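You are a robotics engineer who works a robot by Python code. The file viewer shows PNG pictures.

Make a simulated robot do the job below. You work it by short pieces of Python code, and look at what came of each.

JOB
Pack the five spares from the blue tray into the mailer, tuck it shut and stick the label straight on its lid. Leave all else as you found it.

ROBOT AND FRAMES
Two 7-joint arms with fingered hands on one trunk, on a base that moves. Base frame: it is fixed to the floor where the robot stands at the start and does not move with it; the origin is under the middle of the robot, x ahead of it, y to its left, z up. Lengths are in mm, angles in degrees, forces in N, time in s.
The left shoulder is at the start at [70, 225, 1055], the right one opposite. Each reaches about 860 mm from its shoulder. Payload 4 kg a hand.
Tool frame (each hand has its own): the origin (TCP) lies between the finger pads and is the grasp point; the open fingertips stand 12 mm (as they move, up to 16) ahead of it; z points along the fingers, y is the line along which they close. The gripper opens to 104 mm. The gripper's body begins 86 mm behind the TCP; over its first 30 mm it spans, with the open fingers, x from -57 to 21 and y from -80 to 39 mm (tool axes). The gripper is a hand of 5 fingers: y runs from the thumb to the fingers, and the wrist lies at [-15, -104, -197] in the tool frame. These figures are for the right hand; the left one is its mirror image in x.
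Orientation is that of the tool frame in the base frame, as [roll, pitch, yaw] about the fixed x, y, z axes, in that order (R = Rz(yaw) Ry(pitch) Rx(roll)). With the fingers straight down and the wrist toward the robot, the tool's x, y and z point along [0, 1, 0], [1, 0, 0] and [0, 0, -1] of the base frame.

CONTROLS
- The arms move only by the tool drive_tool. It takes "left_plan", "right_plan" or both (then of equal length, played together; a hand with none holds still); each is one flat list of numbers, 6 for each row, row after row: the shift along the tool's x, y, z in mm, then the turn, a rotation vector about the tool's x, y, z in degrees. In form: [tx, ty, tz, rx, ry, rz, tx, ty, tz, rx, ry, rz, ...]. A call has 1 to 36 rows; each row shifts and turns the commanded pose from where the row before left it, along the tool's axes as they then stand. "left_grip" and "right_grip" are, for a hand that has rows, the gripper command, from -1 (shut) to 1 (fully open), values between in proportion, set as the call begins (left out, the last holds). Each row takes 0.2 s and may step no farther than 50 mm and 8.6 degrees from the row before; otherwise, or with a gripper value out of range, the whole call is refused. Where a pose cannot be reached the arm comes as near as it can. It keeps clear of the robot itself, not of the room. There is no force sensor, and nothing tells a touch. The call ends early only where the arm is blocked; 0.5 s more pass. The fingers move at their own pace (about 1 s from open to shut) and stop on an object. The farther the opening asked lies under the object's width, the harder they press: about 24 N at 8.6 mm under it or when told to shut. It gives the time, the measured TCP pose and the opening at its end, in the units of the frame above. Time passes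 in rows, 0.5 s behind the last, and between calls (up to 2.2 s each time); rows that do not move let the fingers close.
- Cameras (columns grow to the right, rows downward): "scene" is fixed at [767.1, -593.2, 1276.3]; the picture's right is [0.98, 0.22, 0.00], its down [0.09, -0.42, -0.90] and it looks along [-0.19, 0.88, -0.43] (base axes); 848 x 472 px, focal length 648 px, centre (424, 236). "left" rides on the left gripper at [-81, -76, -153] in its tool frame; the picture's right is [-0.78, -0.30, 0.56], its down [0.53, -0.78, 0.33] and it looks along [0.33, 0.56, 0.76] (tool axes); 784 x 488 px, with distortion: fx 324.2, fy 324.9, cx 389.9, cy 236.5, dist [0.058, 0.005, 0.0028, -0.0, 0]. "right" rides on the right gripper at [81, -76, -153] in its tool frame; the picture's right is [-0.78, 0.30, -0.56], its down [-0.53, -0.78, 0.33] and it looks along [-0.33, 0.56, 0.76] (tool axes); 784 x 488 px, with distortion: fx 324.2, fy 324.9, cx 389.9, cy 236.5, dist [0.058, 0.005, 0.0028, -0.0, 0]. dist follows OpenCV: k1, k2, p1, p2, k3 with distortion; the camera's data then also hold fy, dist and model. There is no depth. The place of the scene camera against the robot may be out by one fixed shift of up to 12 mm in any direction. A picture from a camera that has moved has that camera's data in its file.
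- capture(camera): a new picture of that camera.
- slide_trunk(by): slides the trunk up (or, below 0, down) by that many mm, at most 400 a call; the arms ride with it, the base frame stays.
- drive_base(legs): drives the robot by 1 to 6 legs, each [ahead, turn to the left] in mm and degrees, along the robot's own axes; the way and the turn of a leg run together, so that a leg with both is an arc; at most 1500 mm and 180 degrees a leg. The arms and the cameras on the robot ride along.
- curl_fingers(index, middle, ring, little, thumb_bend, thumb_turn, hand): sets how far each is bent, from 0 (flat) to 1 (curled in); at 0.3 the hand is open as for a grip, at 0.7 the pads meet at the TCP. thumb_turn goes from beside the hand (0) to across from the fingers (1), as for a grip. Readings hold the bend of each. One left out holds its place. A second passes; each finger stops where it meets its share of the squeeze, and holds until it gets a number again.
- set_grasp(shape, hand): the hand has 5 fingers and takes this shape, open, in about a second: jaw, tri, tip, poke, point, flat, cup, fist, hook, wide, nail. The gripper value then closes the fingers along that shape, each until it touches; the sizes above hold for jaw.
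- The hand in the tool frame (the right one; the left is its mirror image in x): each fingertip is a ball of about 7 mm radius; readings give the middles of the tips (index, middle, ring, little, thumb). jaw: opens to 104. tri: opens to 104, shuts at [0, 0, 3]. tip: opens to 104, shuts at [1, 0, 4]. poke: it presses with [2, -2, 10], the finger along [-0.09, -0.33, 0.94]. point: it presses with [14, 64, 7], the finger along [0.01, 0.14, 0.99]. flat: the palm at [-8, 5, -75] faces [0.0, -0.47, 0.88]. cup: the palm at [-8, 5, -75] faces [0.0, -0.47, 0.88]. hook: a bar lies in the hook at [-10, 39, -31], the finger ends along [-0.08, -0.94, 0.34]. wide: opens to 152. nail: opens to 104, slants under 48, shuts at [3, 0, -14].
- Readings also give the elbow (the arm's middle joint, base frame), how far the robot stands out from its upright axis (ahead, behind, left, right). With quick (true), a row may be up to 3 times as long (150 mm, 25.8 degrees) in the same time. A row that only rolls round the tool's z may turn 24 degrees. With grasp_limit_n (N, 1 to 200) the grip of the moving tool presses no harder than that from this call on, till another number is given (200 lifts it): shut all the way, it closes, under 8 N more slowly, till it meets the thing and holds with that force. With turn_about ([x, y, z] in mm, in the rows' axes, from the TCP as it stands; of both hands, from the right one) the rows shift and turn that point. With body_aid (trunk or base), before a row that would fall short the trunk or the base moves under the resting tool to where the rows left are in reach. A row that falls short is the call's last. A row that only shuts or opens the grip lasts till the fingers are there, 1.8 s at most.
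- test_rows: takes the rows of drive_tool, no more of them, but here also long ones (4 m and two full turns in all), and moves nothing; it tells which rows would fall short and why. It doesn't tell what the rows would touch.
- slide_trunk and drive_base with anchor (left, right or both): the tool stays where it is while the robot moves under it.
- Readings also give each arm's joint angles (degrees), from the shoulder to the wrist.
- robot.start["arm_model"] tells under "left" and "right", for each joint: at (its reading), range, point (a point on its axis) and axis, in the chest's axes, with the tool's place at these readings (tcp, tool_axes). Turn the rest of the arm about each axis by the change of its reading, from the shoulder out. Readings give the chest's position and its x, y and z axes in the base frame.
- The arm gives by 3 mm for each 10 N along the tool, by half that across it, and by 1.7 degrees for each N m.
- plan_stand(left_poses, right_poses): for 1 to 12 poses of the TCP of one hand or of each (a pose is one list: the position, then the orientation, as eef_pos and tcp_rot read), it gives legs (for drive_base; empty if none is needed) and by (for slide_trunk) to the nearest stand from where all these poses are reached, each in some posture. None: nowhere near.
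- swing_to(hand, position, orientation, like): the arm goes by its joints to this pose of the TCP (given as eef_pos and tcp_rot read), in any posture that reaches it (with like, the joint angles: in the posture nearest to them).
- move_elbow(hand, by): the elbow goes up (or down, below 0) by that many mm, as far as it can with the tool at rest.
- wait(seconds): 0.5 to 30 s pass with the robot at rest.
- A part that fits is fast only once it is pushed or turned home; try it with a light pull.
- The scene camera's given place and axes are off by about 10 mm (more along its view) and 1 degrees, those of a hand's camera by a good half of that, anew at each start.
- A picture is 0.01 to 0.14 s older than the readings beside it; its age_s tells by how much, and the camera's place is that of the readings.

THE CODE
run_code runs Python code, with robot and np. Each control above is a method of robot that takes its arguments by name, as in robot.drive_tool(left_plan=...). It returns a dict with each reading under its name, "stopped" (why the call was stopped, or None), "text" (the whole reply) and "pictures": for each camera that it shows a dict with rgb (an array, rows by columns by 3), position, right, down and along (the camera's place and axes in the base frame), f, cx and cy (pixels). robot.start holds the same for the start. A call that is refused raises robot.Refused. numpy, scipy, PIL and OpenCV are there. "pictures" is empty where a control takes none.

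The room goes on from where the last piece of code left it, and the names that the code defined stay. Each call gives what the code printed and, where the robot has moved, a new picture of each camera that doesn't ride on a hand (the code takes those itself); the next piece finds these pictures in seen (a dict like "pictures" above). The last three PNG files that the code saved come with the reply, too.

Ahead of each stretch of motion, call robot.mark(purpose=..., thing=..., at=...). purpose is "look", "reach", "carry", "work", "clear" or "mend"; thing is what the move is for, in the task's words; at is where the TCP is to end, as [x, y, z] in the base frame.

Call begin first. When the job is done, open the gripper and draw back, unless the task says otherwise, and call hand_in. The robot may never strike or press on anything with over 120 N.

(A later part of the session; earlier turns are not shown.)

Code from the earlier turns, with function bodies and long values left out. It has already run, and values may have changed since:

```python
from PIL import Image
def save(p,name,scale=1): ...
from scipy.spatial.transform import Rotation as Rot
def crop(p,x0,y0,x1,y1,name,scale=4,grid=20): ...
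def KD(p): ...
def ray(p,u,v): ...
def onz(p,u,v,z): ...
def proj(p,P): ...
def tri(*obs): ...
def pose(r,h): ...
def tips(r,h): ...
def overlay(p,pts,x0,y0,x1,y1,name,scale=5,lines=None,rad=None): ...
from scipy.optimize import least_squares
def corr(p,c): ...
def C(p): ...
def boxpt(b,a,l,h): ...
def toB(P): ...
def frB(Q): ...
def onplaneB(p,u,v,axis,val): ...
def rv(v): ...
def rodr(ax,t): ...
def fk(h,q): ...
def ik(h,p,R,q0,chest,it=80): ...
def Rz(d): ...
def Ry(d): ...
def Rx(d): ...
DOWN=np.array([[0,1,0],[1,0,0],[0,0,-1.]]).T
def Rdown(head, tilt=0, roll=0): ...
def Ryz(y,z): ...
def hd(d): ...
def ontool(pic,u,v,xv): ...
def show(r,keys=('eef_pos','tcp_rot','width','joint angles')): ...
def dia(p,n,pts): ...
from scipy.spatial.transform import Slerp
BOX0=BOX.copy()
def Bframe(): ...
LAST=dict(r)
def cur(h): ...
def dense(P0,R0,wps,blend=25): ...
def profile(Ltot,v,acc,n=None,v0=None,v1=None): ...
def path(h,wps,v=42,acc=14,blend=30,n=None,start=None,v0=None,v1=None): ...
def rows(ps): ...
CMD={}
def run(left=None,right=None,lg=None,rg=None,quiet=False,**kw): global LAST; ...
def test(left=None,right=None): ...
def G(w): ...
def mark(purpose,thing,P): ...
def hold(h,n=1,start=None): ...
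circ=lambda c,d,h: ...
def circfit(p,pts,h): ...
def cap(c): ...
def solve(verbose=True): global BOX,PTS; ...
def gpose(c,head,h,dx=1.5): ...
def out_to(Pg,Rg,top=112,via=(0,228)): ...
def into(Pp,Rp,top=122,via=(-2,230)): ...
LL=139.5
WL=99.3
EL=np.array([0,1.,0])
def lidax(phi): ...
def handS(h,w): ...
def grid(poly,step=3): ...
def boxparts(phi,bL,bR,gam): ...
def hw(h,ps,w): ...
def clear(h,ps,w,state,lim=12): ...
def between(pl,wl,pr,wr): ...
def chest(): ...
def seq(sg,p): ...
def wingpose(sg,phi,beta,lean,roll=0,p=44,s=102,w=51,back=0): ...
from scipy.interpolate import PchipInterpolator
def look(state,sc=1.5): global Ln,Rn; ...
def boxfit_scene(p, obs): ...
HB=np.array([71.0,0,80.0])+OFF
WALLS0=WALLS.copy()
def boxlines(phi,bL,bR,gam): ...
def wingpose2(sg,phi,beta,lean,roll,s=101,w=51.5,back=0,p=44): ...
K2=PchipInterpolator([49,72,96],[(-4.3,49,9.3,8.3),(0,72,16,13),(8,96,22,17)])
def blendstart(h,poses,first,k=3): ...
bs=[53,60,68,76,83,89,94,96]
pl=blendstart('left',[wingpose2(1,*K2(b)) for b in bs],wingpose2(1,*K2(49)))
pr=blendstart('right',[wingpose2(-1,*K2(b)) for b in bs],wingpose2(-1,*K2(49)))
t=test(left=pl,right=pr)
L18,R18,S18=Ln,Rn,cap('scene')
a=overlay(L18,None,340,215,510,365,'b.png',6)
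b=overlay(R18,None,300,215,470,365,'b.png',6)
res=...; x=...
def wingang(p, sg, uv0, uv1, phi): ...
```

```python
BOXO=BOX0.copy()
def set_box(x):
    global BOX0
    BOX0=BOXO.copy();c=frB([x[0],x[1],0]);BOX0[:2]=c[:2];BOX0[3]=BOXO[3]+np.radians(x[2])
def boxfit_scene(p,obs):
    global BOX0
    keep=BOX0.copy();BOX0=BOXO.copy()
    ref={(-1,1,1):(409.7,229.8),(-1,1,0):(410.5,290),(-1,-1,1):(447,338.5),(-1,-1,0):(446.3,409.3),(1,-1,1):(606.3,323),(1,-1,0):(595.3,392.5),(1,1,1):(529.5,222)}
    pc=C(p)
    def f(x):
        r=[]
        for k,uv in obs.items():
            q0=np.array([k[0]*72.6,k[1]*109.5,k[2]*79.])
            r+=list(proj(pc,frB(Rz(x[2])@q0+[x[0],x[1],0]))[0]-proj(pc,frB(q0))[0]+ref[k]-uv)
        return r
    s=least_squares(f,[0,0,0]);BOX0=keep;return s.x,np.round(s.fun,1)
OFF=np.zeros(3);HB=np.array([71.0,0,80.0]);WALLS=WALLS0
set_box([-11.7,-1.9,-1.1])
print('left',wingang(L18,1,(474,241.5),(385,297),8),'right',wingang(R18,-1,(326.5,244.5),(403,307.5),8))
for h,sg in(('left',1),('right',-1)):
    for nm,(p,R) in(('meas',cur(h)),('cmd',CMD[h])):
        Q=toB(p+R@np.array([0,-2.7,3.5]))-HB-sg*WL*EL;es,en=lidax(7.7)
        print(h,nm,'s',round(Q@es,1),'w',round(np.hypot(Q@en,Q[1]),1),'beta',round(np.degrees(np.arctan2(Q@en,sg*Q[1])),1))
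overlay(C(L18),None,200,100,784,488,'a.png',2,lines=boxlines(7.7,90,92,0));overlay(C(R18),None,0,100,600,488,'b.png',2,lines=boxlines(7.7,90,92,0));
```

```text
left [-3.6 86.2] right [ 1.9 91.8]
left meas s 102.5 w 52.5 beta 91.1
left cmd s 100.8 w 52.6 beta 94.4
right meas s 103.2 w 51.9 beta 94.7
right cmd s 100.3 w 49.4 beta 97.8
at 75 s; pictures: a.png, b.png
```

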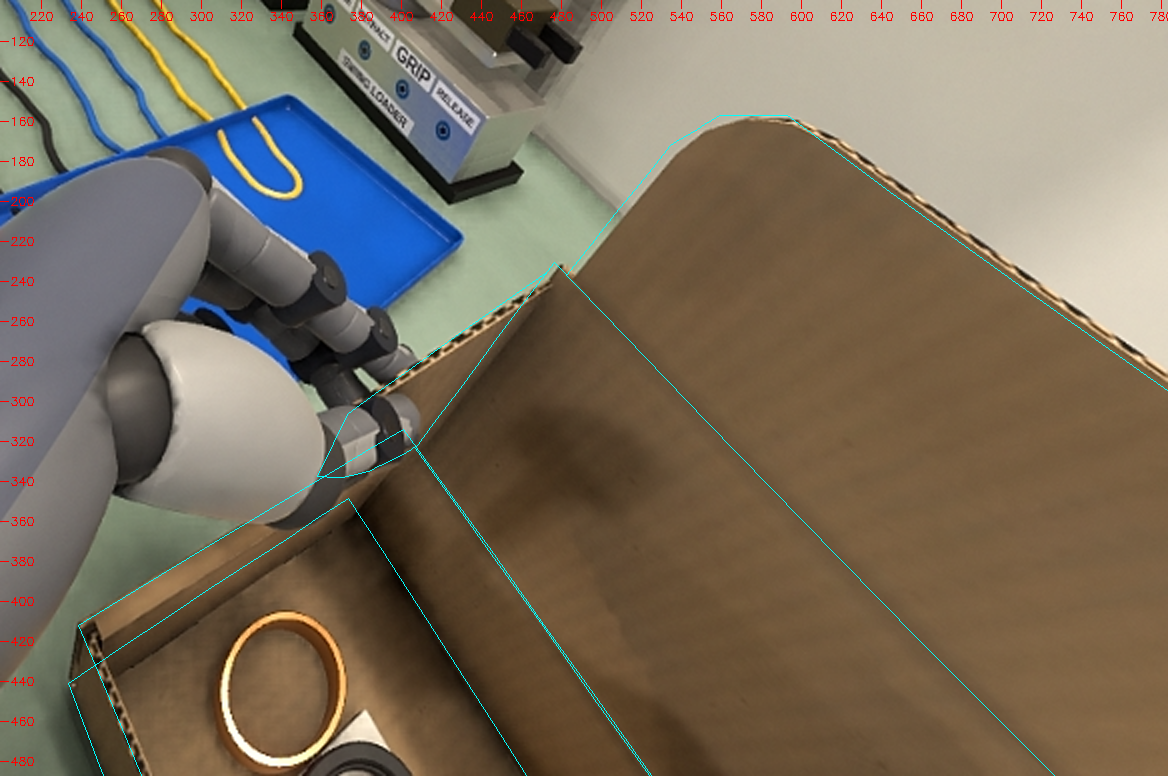

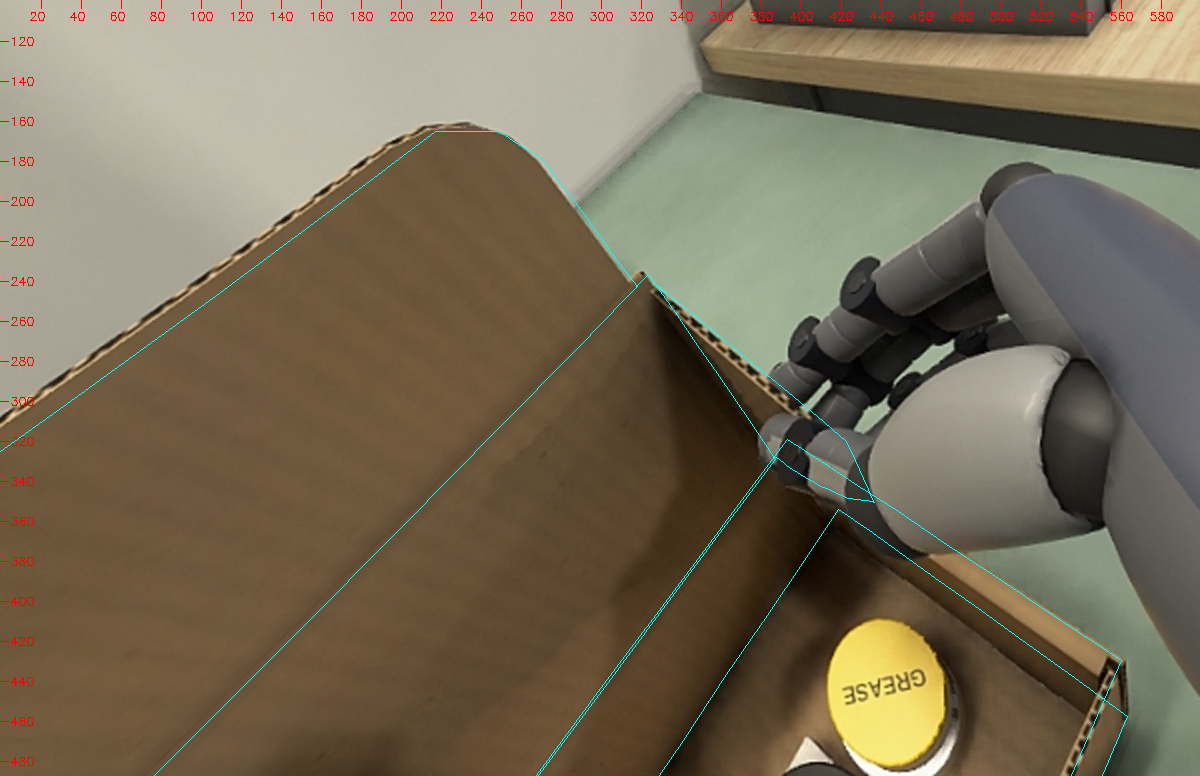

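```python
fs=[9.5,13,19,26,33,38.5,41.5,42.5];ts=[.35,.75,1,1,1,1,1,1]
fl=lambda f,t:wingpose2(1,f,94.4+7.5*t,20.4+4*t,17+3*t,s=101.2,w=52.6)
fr=lambda f,t:wingpose2(-1,f,97.8+2.2*t,23.3+1*t,18.2+1*t,s=100.8,w=49.8)
pl=blendstart('left',[fl(f,t) for f,t in zip(fs,ts)],fl(7.7,0));pr=blendstart('right',[fr(f,t) for f,t in zip(fs,ts)],fr(7.7,0))
print(np.array(rows(pl)).reshape(-1,6),np.array(rows(pr)).reshape(-1,6));t=test(left=pl,right=pr);print(t['text'],between(pl[-1],3,pr[-1],3))
print(clear('left',(pl[-1][0]+frB([0,3,1.5])-frB([0,0,0]),pl[-1][1]),0,(42,94,94,0)),clear('right',(pr[-1][0]+frB([0,-3,1.5])-frB([0,0,0]),pr[-1][1]),0,(42,94,94,0)))
for h,ps in(('left',pl),('right',pr)):
    ft=np.array(LAST[h+'_fingertips']);print(h,toB(ps[-1][0]+ft@ps[-1][1].T))
```

```text
[[ 2.6 -3.2 -0.4 -0.8 -1.9  0.4]
 [ 5.6 -4.5 -1.3 -1.2 -3.6  0.8]
 [10.5 -4.8 -3.1 -1.4 -5.8  1.7]
 [13.  -3.8 -4.3 -1.3 -6.6  1.9]
 [13.  -3.8 -4.3 -1.3 -6.6  1.9]
 [10.1 -3.  -3.5 -1.1 -5.2  1.5]
 [ 5.5 -1.7 -2.  -0.6 -2.8  0.8]
 [ 1.8 -0.6 -0.7 -0.2 -0.9  0.3]] [[ -3.   -1.8  -1.1  -1.    1.9  -0.2]
 [ -6.   -2.9  -2.2  -1.4   3.5  -0.7]
 [-10.7  -4.1  -3.8  -1.7   5.7  -1.5]
 [-12.7  -4.   -4.3  -1.4   6.6  -2. ]
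 [-12.7  -4.   -4.3  -1.4   6.6  -2. ]
 [ -9.9  -3.2  -3.5  -1.1   5.1  -1.6]
 [ -5.4  -1.8  -2.   -0.6   2.8  -0.9]
 [ -1.8  -0.6  -0.7  -0.2   0.9  -0.3]]
every row is in reach
left fingertips at the last pose, as now bent (base frame): [[625.0, 71.0, 990.0], [623.0, 72.0, 972.0], [620.0, 69.0, 955.0], [608.0, 75.0, 940.0], [625.0, 57.0, 981.0]]
right fingertips at the last pose, as now bent (base frame): [[696.0, -108.0, 991.0], [696.0, -107.0, 974.0], [695.0, -113.0, 957.0], [688.0, -122.0, 943.0], [686.0, -97.0, 984.0]] ('wrist', 'wrist', 23)
{'walls': ('little', 0.6), 'wingL': ('index', -5.1)} {'walls': ('little', 3.8), 'wingR': ('thumb', -4.5)}
left [[-32.1  93.6 128. ]
 [-32.9  97.  110.1]
 [-37.1  96.4  93.2]
 [-45.1 105.4  77.8]
 [-38.1  82.4 120. ]]
right [[ -30.6  -97.5  129.2]
 [ -30.9  -97.   111.8]
 [ -33.6 -101.7   95.1]
 [ -43.7 -108.2   81. ]
 [ -36.6  -83.   121.5]]
at 75 s; pictures: scene
```

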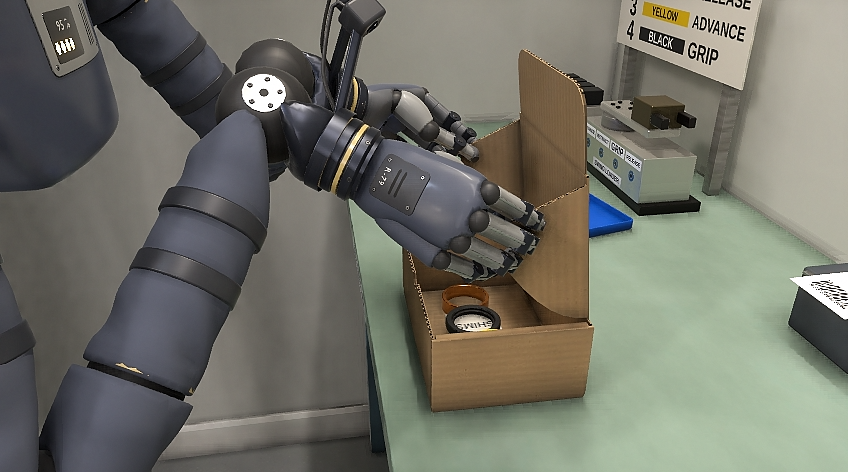

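```python
fs=[9.5,13,19,26,32,36.3,38]
pl=blendstart('left',[fl(f,t) for f,t in zip(fs,ts)],fl(7.7,0));pr=blendstart('right',[fr(f,t) for f,t in zip(fs,ts)],fr(7.7,0))
mark('work','tip the mailer lid so its wings enter the box',pl[-1][0])
r=run(left=pl,right=pr);print(r['left_fingertips'],r['right_fingertips'])
look((38,95,95,0));L19,R19,S19=Ln,Rn,cap('scene');crop(S19,330,100,640,420,'c.png',4)
```

```text
left rows 7 t 76.3 B [-35.5  94.3 129.7] err [-1.   2.3  0.9] rot err [-0.8  0.2 -0.5] w 0.0 q [ 14.  15. -73. 109. -77. -96. 161.] stopped None
right rows 7 t 76.3 B [-34.9 -95.7 134.2] err [-2.6 -1.5  4.2] rot err [-0.5  0.2  0.3] w 0.1 q [ -5.  28. -50. 122. -79. -77. 164.] stopped None
[[-7.3, 5.6, 4.5], [10.9, 4.0, 4.4], [27.4, -1.1, -1.0], [43.6, 2.2, -11.5], [-1.9, -9.9, 2.7]] [[6.3, 6.2, 4.2], [-10.6, 1.9, 3.7], [-27.6, 2.0, -0.5], [-41.9, 2.3, -12.3], [2.1, -10.6, 2.5]]
at 76 s; pictures: scene, a.png, b.png, c.png
```

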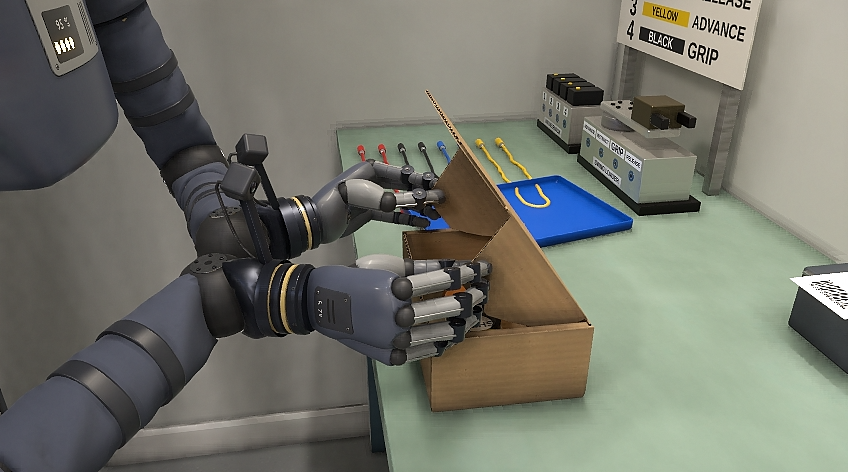

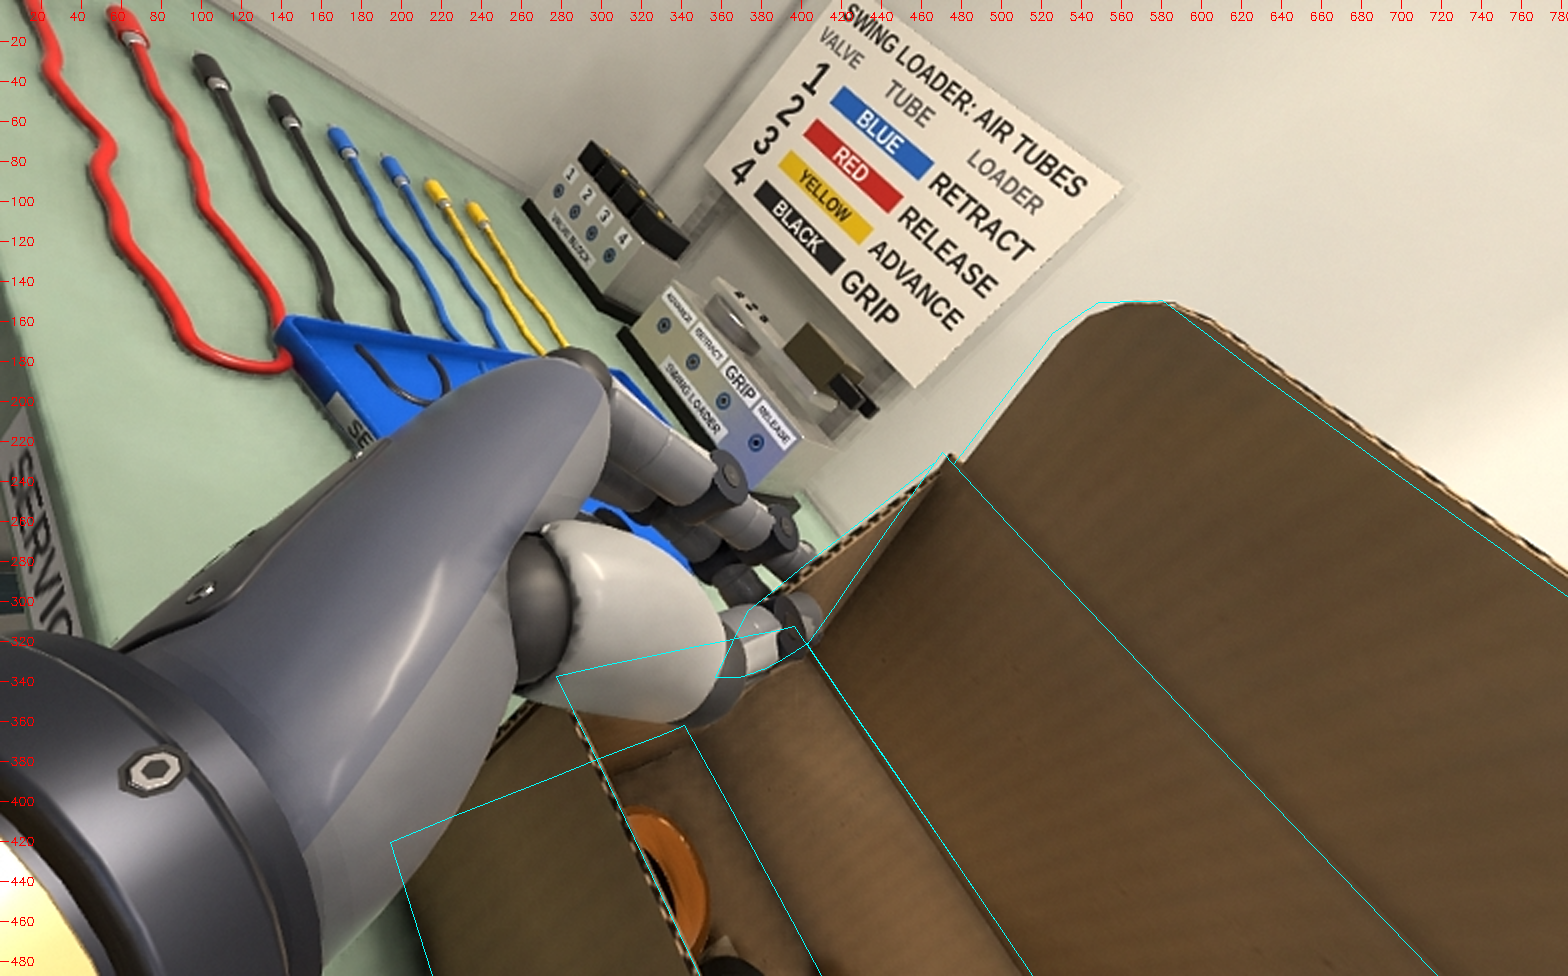

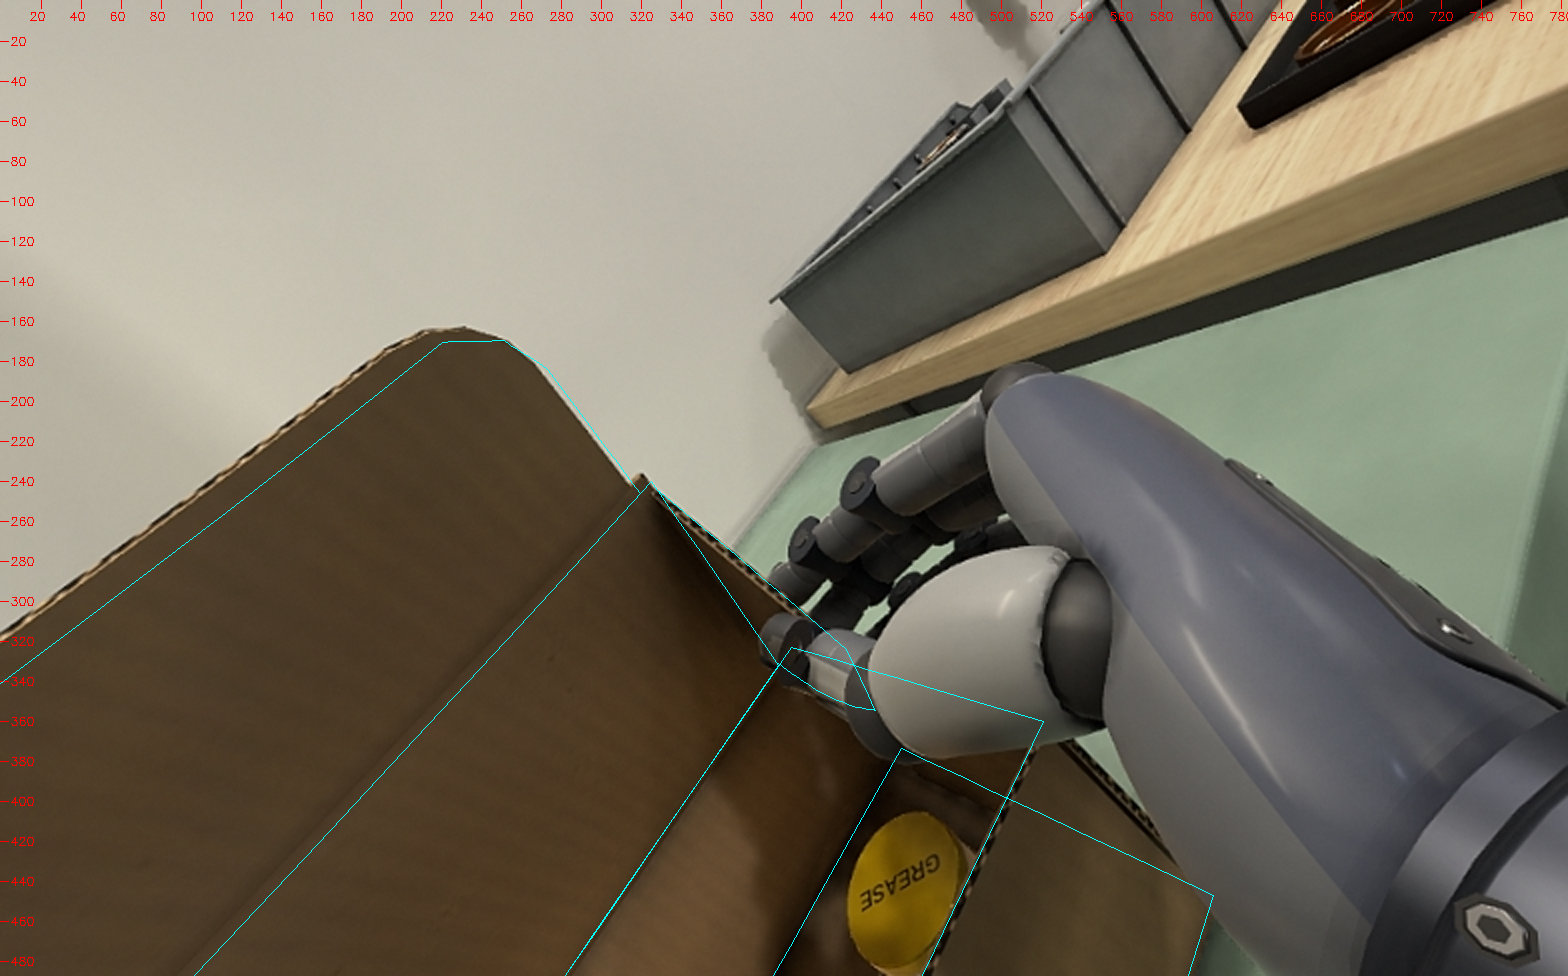

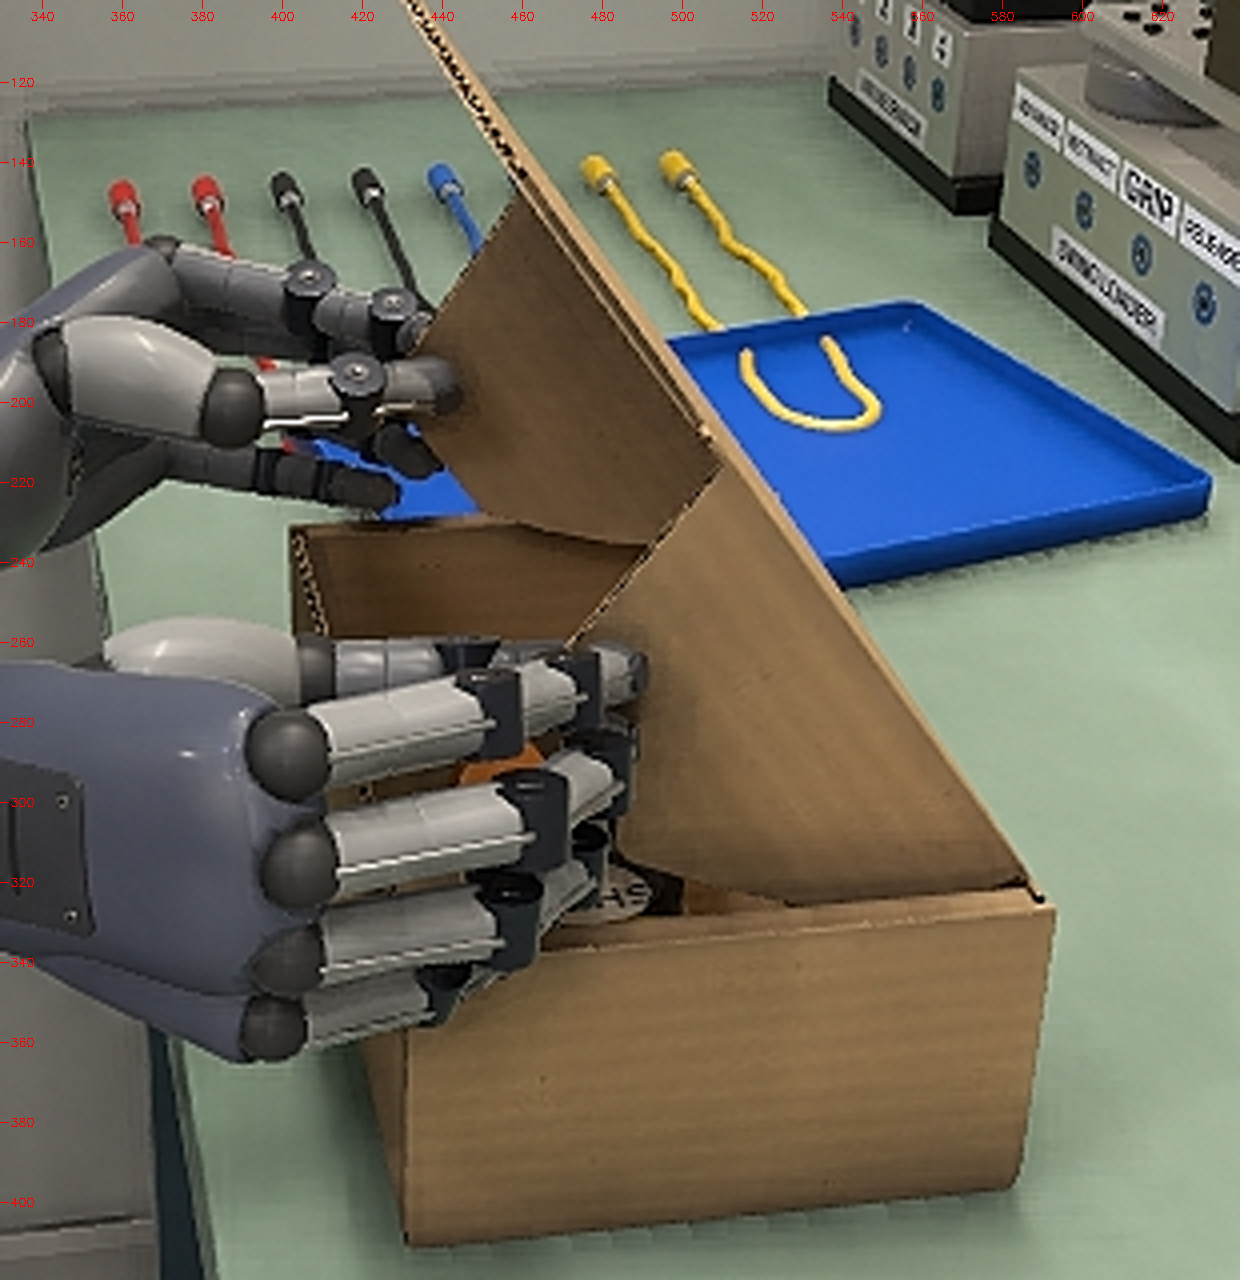

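```python
print(boxfit_scene(S19,{(-1,1,1):(402,231),(-1,-1,0):(431.2,411.5),(1,-1,1):(593.3,326.3),(1,-1,0):(583.3,396.2)}))
for n,o in [('creaseR',[(S19,507,208),(R19,320,236.5)]),('creaseL',[(S19,461,146),(L19,474,226.5)]),('hingeR',[(S19,586,320),(R19,388,332)])]:
    X,e=tri(*[(C(p),u,v) for p,u,v in o]);b=toB(X)-HB;print(n,toB(X),e,'phi',np.degrees(np.arctan2(-b[0],b[2])),np.hypot(b[0],b[2]))
print('tuck tip',onplaneB(S19,426,90.5,1,78))
TH=np.array([0,-34.5,3.0]);OW=55
def tuckpose(phi,gam,tilt,d=None,l=-5,gap=0,head=0):
    d=52-12*gam/110 if d is None else d
    es,_=lidax(phi);et,ni=lidax(phi+gam)
    T=HB+LL*es+d*et-(9+gap)*ni+l*EL
    R=Rdown(head,tilt);return frB(T)-R@TH,R
PH=37
Lhold=cur('left')
q=LAST['right_joint angles']
for ph,g,tl in [(PH,0,0),(PH,30,0),(PH,60,-1),(PH,88,-2),(42,112,-2),(61,112,16),(68,106,22)]:
    ps=tuckpose(ph,g,tl);qq,e,Pj=ik('right',*ps,[50,40,-50,110,30,-90,60],chest())
    print(ph,g,toB(ps[0]),np.round(qq),round(e),clear('right',ps,OW,(ph,92,92,g),10),between(Lhold,0,ps,OW),clear('left',Lhold,0,(PH,95,92,g),15).get('tuck'))
P0,R0_=CMD['right'];z0=R0_[:,2]
Tg=tuckpose(PH,0,0,gap=3);sr=Slerp([0,1],Rot.from_matrix([R0_,Tg[1]]));print(np.degrees(Rot.from_matrix(R0_.T@Tg[1]).magnitude()),toB(P0),toB(Tg[0]))
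wr=[(P0-z0*38,R0_),(frB([-70,-178,165]),sr(0.25).as_matrix()),(frB([-10,-150,262]),sr(0.75).as_matrix()),(frB(toB(Tg[0])+[16,-25,22]),Tg[1]),Tg]
pr=path('right',wr,v=42,acc=12,blend=30,start=CMD['right'])
for b in pr: print(toB(b[0]),clear('right',b,OW,(PH,95,90,0)),between(Lhold,0,b,OW))
print(test(right=pr+[tuckpose(*k) for k in[(PH,45,0),(PH,88,-2),(42,112,-2),(61,112,16),(68,106,22)]])['text'])
```

```text
(array([-11.5,  -1.9,  -1.2]), array([-0.2, -0.4,  0.5, -0.1,  0. ,  0.3, -0.3,  0.2]))
creaseR [ -9.7 -99.5 193.7] [0.8, 0.8] phi 35.34357124231192 139.4361358257442
creaseL [ -6.6  98.  186.6] [4.1, 4.1] phi 36.04222910813425 131.81659791544274
hingeR [ 70.8 -99.1  79.6] [1.0, 1.0] phi 158.03342207162163 0.43572171751334116
tuck tip [-47.8  78.  249.1]
37 0 [ -2.6  -5.  241.4] [  66.   24.  -55.  122.   41. -115.   70.] 0 {'tuck': ('thumb', -0.4)} ('thumb', 'thumb', 127) None
37 30 [-19.8  -5.  221.7] [  64.   25.  -57.  126.   40. -115.   72.] 0 {'tuck': ('thumb', 0.2)} ('thumb', 'thumb', 111) None
37 60 [-24.6  -5.  197.2] [  58.   24.  -56.  126.   35. -115.   70.] 0 {'tuck': ('thumb', 0.8)} ('thumb', 'thumb', 95) None
37 88 [-18.3  -5.  176.3] [  56.   25.  -57.  124.   33. -112.   69.] 0 {'lid': ('middle', 2.5), 'tuck': ('thumb', 1.1)} ('thumb', 'thumb', 84) ('thumb', 11.8)
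42 112 [-13.3  -5.  153.7] [  53.   25.  -59.  123.   30. -108.   68.] 0 {'lid': ('middle', 0.2), 'tuck': ('thumb', 1.2)} ('thumb', 'thumb', 76) ('thumb', -4.7)
61 112 [-32.5  -5.  121.6] [  43.   29.  -69.  133.    0. -103.   72.] 0 {'lid': ('middle', -0.6), 'tuck': ('thumb', 1.2)} ('cam', 'cam', 32) ('thumb', -4.7)
68 106 [-40.7  -5.  108.7] [  38.   30.  -73.  134.  -12. -100.   74.] 0 {'walls': ('thumb', 7.7), 'lid': ('middle', -2.5), 'tuck': ('thumb', 1.3)} ('cam', 'cam', -3) ('thumb', -2.2)
102.92692770610253 [-32.2 -94.2 130. ] [ -0.2  -5.  243.2]
[-32.2 -94.2 130. ] {} ('wrist', 'wrist', 22)
[-40.  -96.6 130.4] {} ('wrist', 'wrist', 25)
[ -56.9 -102.9  132. ] {} ('wrist', 'wrist', 34)
[ -68.3 -116.6  137.3] {} ('wrist', 'wrist', 58)
[ -69.2 -137.5  146.7] {} ('cam', 'cam', 92)
[ -69.6 -158.6  156.2] {} ('cam', 'cam', 119)
[ -68.3 -174.9  166.6] {} ('cam', 'cam', 141)
[ -60.6 -173.6  180.2] {} ('cam', 'cam', 149)
[ -51.9 -169.6  194.2] {} ('cam', 'cam', 157)
[ -43.2 -165.5  208.3] {} ('cam', 'cam', 167)
[ -34.5 -161.4  222.4] {} ('cam', 'cam', 179)
[ -25.8 -157.4  236.4] {} ('cam', 'cam', 192)
[ -17.1 -153.3  250.4] {} ('cam', 'cam', 206)
[  -8.7 -141.5  261.2] {} ('cam', 'cam', 214)
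[  -1.2 -109.   263.1] {} ('cam', 'thumb', 203)
[  6.3 -74.2 264. ] {} ('thumb', 'thumb', 188)
[ 12.5 -40.7 263.8] {} ('thumb', 'thumb', 167)
[  8.3 -19.5 255. ] {} ('thumb', 'thumb', 148)
[  1.8  -8.2 245.9] {'tuck': ('thumb', 5.8)} ('thumb', 'thumb', 133)
[ -0.2  -5.  243.2] {'tuck': ('thumb', 2.6)} ('thumb', 'thumb', 128)
right hand would fall short: row 6, 7, 8, 9, 10, 11, 12, 13, 14, 15, 16, 17, 18, 19, 20, 21, 22, 23 (row 6: joint 4 at its end (1 is at the shoulder); short by 8.0 mm and 3.0 degrees; another posture of the arm reaches the last pose; with body_aid the robot looks for a place from which the rows are in reach)
right fingertips at the last pose, as now bent (base frame): [[656.0, -17.0, 969.0], [659.0, -34.0, 968.0], [664.0, -51.0, 973.0], [665.0, -66.0, 983.0], [643.0, -27.0, 965.0]]
at 76 s; pictures: scene
```

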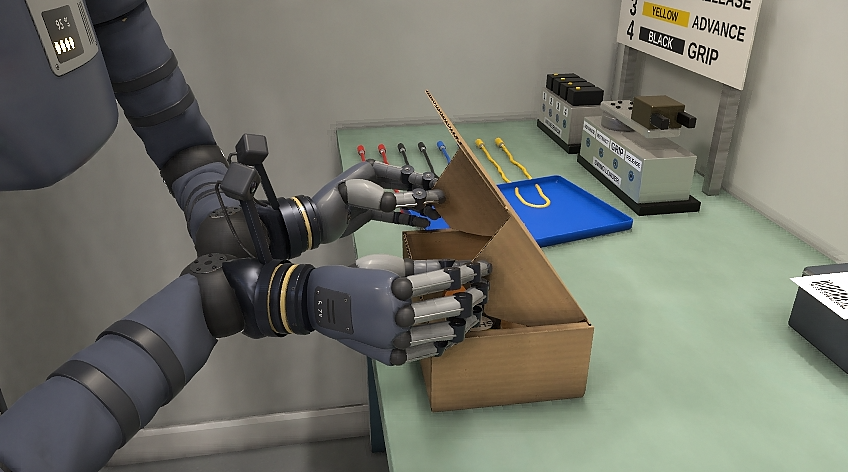

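```python
PH=35.6
def tuckpose(phi,gam,tilt,d=None,l=-30,gap=0,head=25,roll=0,ow=None):
    d=52-12*gam/110 if d is None else d
    es,_=lidax(phi);et,ni=lidax(phi+gam)
    T=HB+LL*es+d*et-(9+gap)*ni+l*EL
    R=Bframe()[1]@Ry(-tilt)@Rz(head)@Rx(roll)@DOWN;return frB(T)-R@np.array([0,-((ow or OW)/2+7.5),3.]),R
OW=60
for head,roll in[(0,0),(25,0),(15,10),(0,20),(-15,0)]:
    print('head',head,roll);q=[50,40,-50,110,30,-90,60]
    for ph,g,tl in [(PH,0,6),(PH,45,3),(PH,88,-2),(42,112,-2),(61,112,16),(68,106,22)]:
        ps=tuckpose(ph,g,tl,head=head,roll=roll);q,e,Pj=ik('right',*ps,q,chest())
        print(' ',ph,g,np.round(q),round(e),clear('right',ps,OW,(ph,92,92,g),10))
print(toB(tuckpose(0,0,0,head=0,roll=20)[0]-tuckpose(0,0,0,head=0,roll=20)[1][:,2]*100))
```

```text
head 0 0
  35.6 0 [  63.   28.  -52.  127.   35. -113.   66.] 0 {'tuck': ('thumb', -0.0)}
  35.6 45 [  60.   29.  -56.  129.   36. -113.   70.] 0 {'tuck': ('thumb', 0.5)}
  35.6 88 [  58.   31.  -58.  125.   38. -108.   70.] 0 {'lid': ('middle', 7.9), 'tuck': ('thumb', 0.8)}
  42 112 [  57.   32.  -61.  124.   35. -104.   71.] 0 {'lid': ('middle', 4.2), 'tuck': ('thumb', 0.8)}
  61 112 [ 49.  36. -74. 135.   6. -99.  79.] 0 {'lid': ('middle', 3.3), 'tuck': ('thumb', 0.7)}
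  68 106 [ 46.  37. -80. 136.  -7. -98.  81.] 0 {'walls': ('thumb', 7.9), 'lid': ('middle', 1.3), 'tuck': ('thumb', 0.8)}
head 25 0
  35.6 0 [ 63.  33. -51. 126.  47. -97.  46.] 0 {'tuck': ('thumb', 0.0)}
  35.6 45 [ 60.  35. -53. 129.  46. -96.  49.] 0 {'tuck': ('thumb', 0.5)}
  35.6 88 [ 57.  35. -56. 125.  47. -92.  47.] 0 {'lid': ('index', 0.8), 'tuck': ('thumb', 0.8)}
  42 112 [ 55.  36. -58. 124.  44. -88.  47.] 0 {'lid': ('index', -2.2), 'tuck': ('thumb', 0.7)}
  61 112 [ 45.  40. -67. 135.  13. -81.  53.] 0 {'lid': ('index', -3.0), 'tuck': ('thumb', 0.7)}
  68 106 [ 40.  41. -71. 137.   0. -79.  55.] 0 {'walls': ('thumb', 7.9), 'lid': ('index', -4.9), 'tuck': ('thumb', 0.8)}
head 15 10
  35.6 0 [ 58.  35. -46. 127.  47. -95.  55.] 0 {'tuck': ('thumb', 0.0)}
  35.6 45 [ 55.  37. -48. 130.  47. -93.  58.] 0 {'tuck': ('thumb', 0.5)}
  35.6 88 [ 52.  37. -50. 126.  48. -90.  57.] 0 {'lid': ('index', 5.7), 'tuck': ('thumb', 0.8)}
  42 112 [ 50.  38. -52. 124.  45. -86.  56.] 0 {'lid': ('index', 2.4), 'tuck': ('thumb', 0.7)}
  61 112 [ 38.  43. -59. 135.  14. -76.  62.] 0 {'lid': ('index', 1.5), 'tuck': ('thumb', 0.7)}
  68 106 [ 32.  44. -62. 137.   2. -72.  64.] 0 {'walls': ('thumb', 7.9), 'lid': ('index', -0.4), 'tuck': ('thumb', 0.8)}
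head 0 20
  35.6 0 [ 52.  37. -41. 131.  42. -94.  70.] 0 {'tuck': ('thumb', -0.0)}
  35.6 45 [ 48.  39. -43. 134.  41. -93.  73.] 0 {'tuck': ('thumb', 0.5)}
  35.6 88 [ 46.  39. -45. 129.  42. -90.  72.] 0 {'lid': ('ring', 5.2), 'tuck': ('thumb', 0.8)}
  42 112 [ 43.  40. -47. 128.  39. -85.  72.] 0 {'lid': ('ring', 1.0), 'tuck': ('thumb', 0.7)}
  61 112 [ 29.  45. -53. 137.   8. -72.  77.] 0 {'lid': ('ring', -0.0), 'tuck': ('thumb', 0.7)}
  68 106 [ 22.  46. -56. 138.  -5. -67.  79.] 0 {'walls': ('thumb', 7.8), 'lid': ('ring', -2.2), 'tuck': ('thumb', 0.8)}
head -15 0
  35.6 0 [  76.   31.  -68.  126.   43. -115.   91.] 0 {'tuck': ('thumb', 0.0)}
  35.6 45 [  75.   32.  -71.  128.   44. -114.   95.] 0 {'tuck': ('thumb', 0.5)}
  35.6 88 [  73.   33.  -75.  124.   46. -109.   94.] 0 {'lid': ('ring', 3.5), 'tuck': ('thumb', 0.8)}
  42 112 [  72.   33.  -78.  123.   43. -106.   95.] 0 {'lid': ('middle', 0.3), 'tuck': ('thumb', 0.8)}
  61 112 [  67.   34.  -92.  133.   15. -108.  107.] 0 {'lid': ('middle', -0.6), 'tuck': ('thumb', 0.7)}
  68 106 [  64.   33.  -98.  134.    3. -110.  110.] 0 {'walls': ('thumb', 7.9), 'lid': ('middle', -2.5), 'wingR': ('little', 8.7), 'tuck': ('thumb', 0.8)}
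[117.5 -65.2 368.3]
at 76 s; pictures: none, as the robot has not moved
```

```python
TP=lambda ph,g,tl,**k:tuckpose(ph,g,tl,**{'head':10,'roll':14,'l':-18,**k})
Tg=TP(PH,0,6,gap=3);sr=Slerp([0,1],Rot.from_matrix([R0_,Tg[1]]));print(np.degrees(Rot.from_matrix(R0_.T@Tg[1]).magnitude()))
out=frB([0,-1,0])-frB([0,0,0])
wr=[(P0-z0*33+out*2,R0_),(frB([-58,-150,140]),sr(0.06).as_matrix()),(frB([5,-175,200]),sr(0.42).as_matrix()),(frB([28,-120,262]),sr(0.85).as_matrix()),(frB(toB(Tg[0])+[16,-20,18]),Tg[1]),Tg]
pr=path('right',wr,v=42,acc=12,blend=26,start=CMD['right'])
for b in pr: print(toB(b[0]),clear('right',b,OW,(PH,95,90,0)),clear('right',b,24,(PH,95,90,0)),between(Lhold,0,b,OW))
print(test(right=pr+[TP(*k) for k in[(PH,45,3),(PH,88,-2),(42,112,-2),(61,112,16),(68,106,22)]])['text'])
print(clear('right',CMD['right'],OW,(PH,95,90,0)),between(Lhold,0,CMD['right'],OW))
```

```text
97.52264435686018
[-32.2 -94.2 130. ] {} {'wingR': ('index', 2.0)} ('wrist', 'wrist', 22)
[-39.6 -97.  130.4] {} {'wingR': ('index', 4.7)} ('wrist', 'wrist', 25)
[ -55.  -105.3  131.8] {} {'wingR': ('thumb', 8.8)} ('wrist', 'wrist', 36)
[ -60.4 -129.4  136.3] {} {'wingR': ('thumb', 11.8)} ('wrist', 'wrist', 69)
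[ -51.8 -152.1  145.9] {} {} ('cam', 'cam', 106)
[ -38.9 -157.6  158.2] {} {} ('cam', 'cam', 121)
[ -25.9 -162.8  170.6] {} {} ('cam', 'cam', 138)
[ -12.9 -167.9  183. ] {} {} ('cam', 'cam', 157)
[  -0.1 -172.8  195.3] {} {} ('cam', 'cam', 177)
[   7.4 -169.   206.7] {} {} ('cam', 'cam', 188)
[  11.4 -159.6  217.4] {} {} ('cam', 'cam', 195)
[  15.4 -150.1  228.1] {} {} ('cam', 'cam', 203)
[  19.4 -140.6  238.8] {} {} ('cam', 'cam', 212)
[  23.4 -131.1  249.5] {} {} ('cam', 'cam', 222)
[  26.9 -119.7  259.7] {} {} ('thumb', 'thumb', 223)
[ 25.7 -87.1 264. ] {} {} ('thumb', 'thumb', 202)
[ 22.7 -48.8 266. ] {} {} ('thumb', 'thumb', 177)
[ 15.6 -25.8 260.3] {} {} ('thumb', 'thumb', 157)
[  8.1 -15.1 252. ] {'tuck': ('thumb', 6.3)} {} ('thumb', 'thumb', 143)
[  5.8 -12.2 249.5] {'tuck': ('thumb', 3.0)} {} ('thumb', 'thumb', 139)
every row is in reach
right fingertips at the last pose, as now bent (base frame): [[659.0, -22.0, 971.0], [665.0, -37.0, 967.0], [675.0, -53.0, 969.0], [681.0, -68.0, 977.0], [648.0, -34.0, 967.0]]
{} ('wrist', 'wrist', 22)
at 76 s; pictures: scene
```

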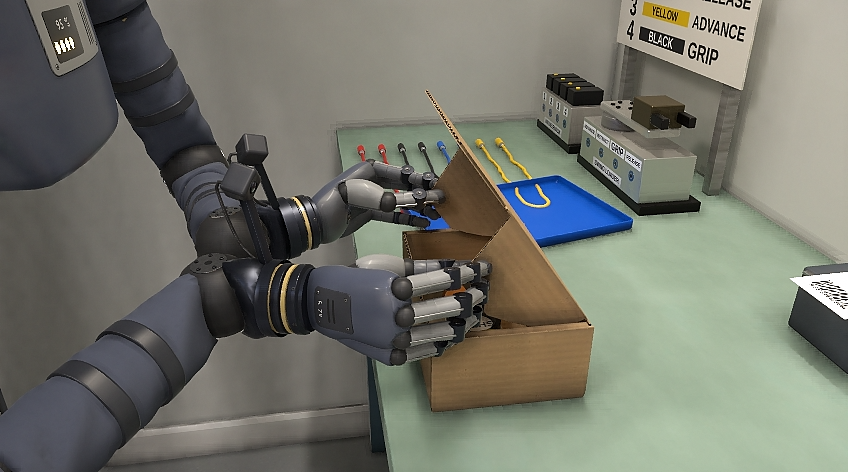

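```python
mark('clear','right wing of the mailer lid',CMD['right'][0])
r=run(right=hold('right',start=CMD['right']),rg=G(OW));print(toB(r['left_eef_pos']))
S20=cap('scene');crop(S20,380,130,620,420,'a.png',4);R20=cap('right');overlay(C(R20),None,200,130,620,488,'b.png',3,lines=boxlines(PH,95,90,0));
```

```text
right rows 1 t 77.9 B [-35.6 -93.5 131. ] err [-3.3  0.7  1. ] rot err [ 0.1 -0.2 -0. ] w 60.9 q [ -5.  28. -51. 122. -79. -76. 164.] stopped None
[-34.8  92.4 130.5]
at 78 s; pictures: scene, a.png, b.png
```

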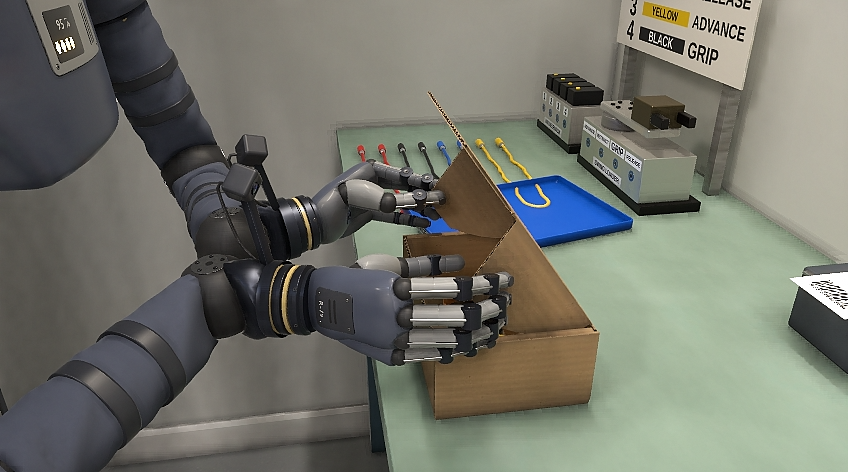

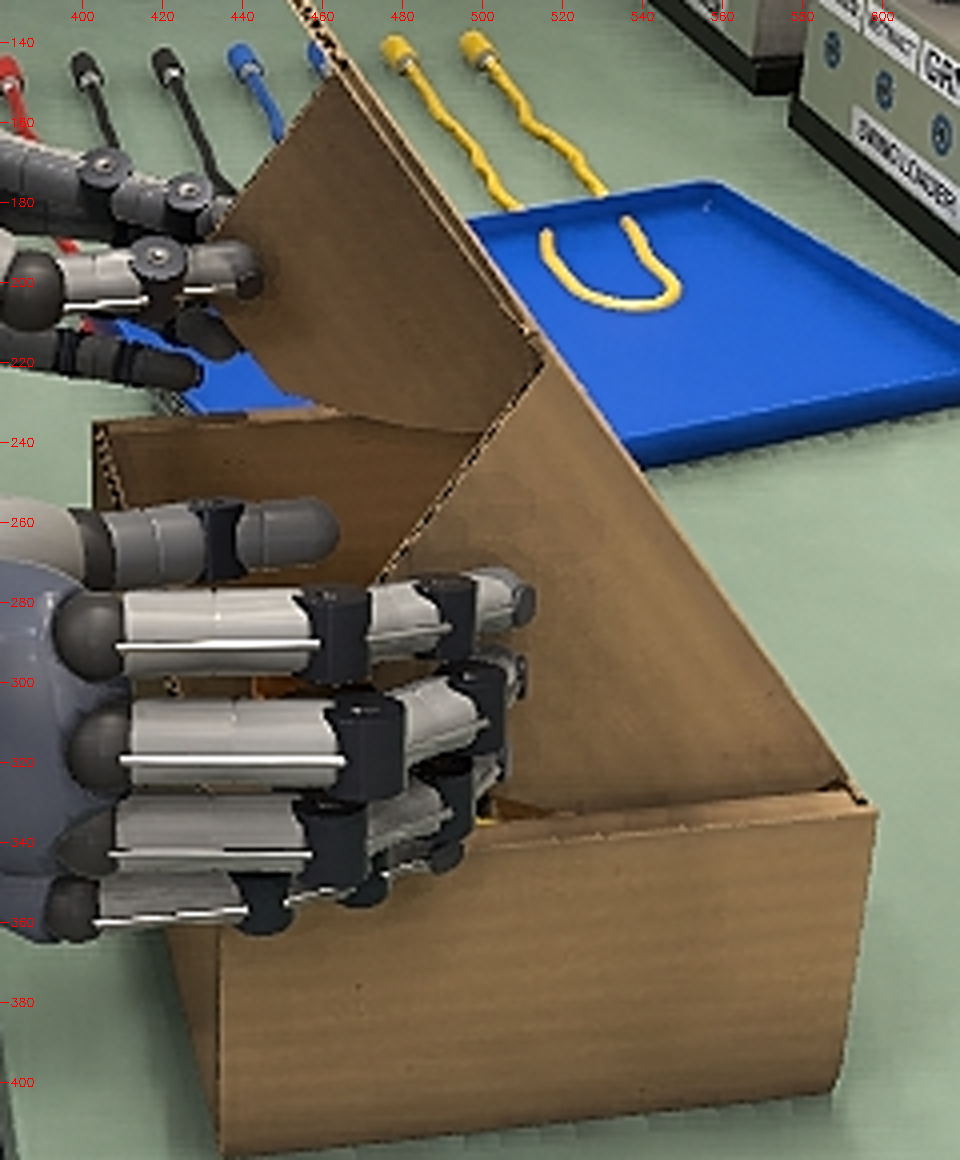

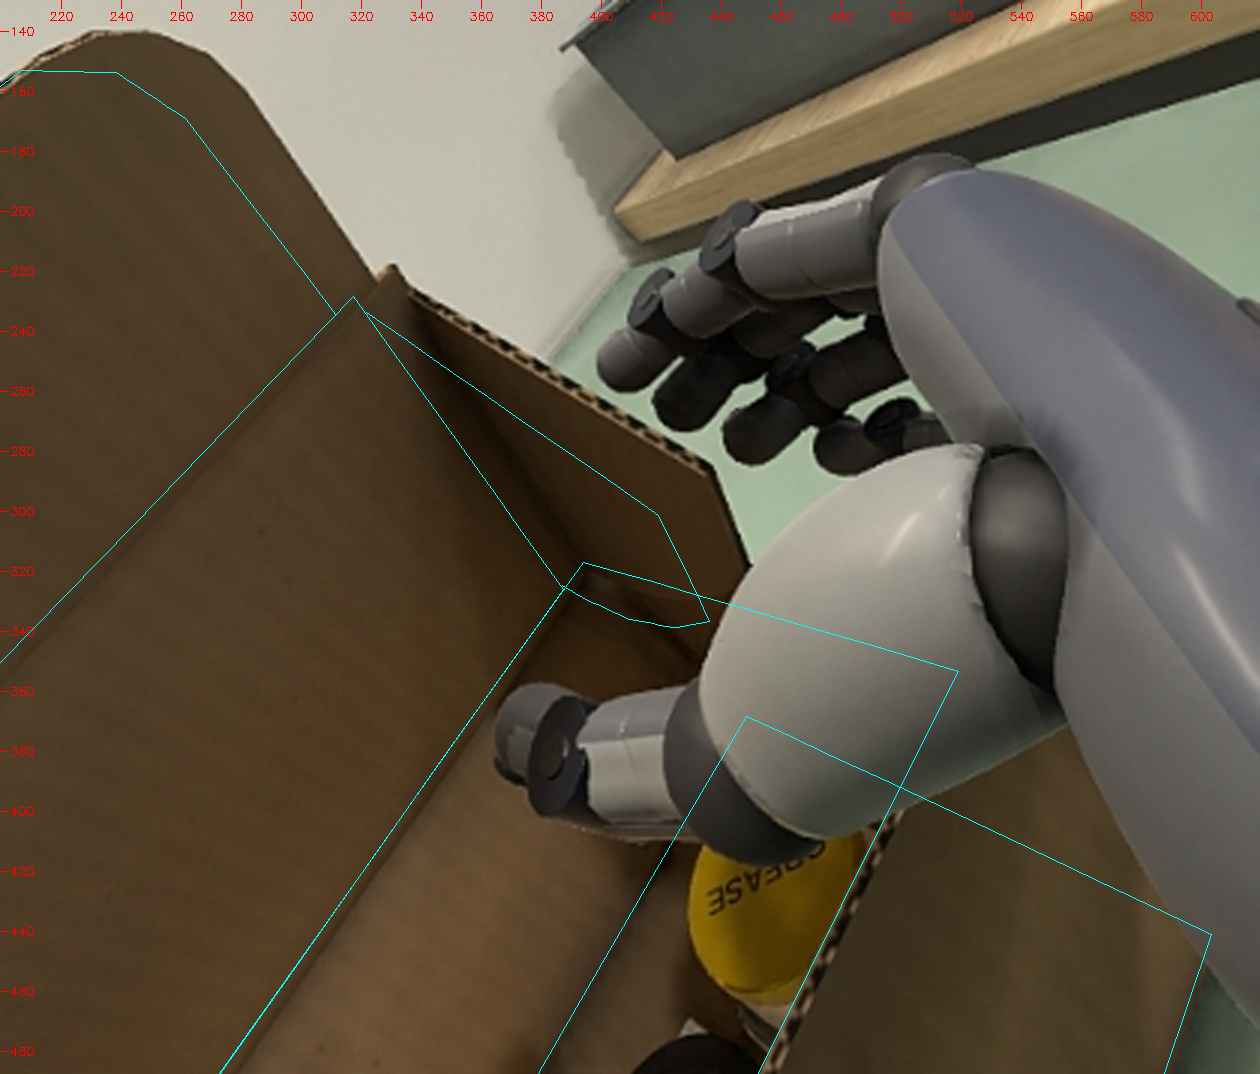

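```python
x,res=boxfit_scene(S20,{(-1,1,1):(402.5,235),(-1,-1,0):(434.2,418.7),(1,-1,1):(599,332.2),(1,-1,0):(588.7,403)});print(x,res)
set_box(x)
L20=cap('left')
for n,o in [('creaseR',[(S20,512,212.3),(R20,330,218)]),('wingRtip',[(S20,473,276),(R20,436,284)])]:
    X,e=tri(*[(C(p),u,v) for p,u,v in o]);b=toB(X)-HB;print(n,toB(X),e,'phi',np.degrees(np.arctan2(-b[0],b[2])),np.hypot(b[0],b[2]))
print('tuck tip',onplaneB(S20,428,92,1,78))
Lhold=cur('left');print(toB(Lhold[0]))
overlay(C(S20),None,380,70,620,430,'a.png',4,lines=boxlines(35.3,88,86,0));overlay(C(L20),None,200,130,784,488,'b.png',2,lines=boxlines(35.3,88,86,0));overlay(C(R20),None,0,100,620,488,'c.png',2,lines=boxlines(35.3,88,86,0));
```

```text
[-11.2 -11.8  -0.7] [ 0.2 -0.5  0.7  0.4 -0.2  0.2 -0.7 -0.1]
creaseR [ -9.6 -99.1 193.3] [1.6, 1.6] phi 35.42257419407208 139.00573451101056
wingRtip [ -43.6 -101.   133.1] [8.0, 8.0] phi 65.11358914184848 126.29416029062129
tuck tip [-47.6  78.  250. ]
[-34.9 102.5 130.5]
at 78 s; pictures: a.png, b.png, c.png
```

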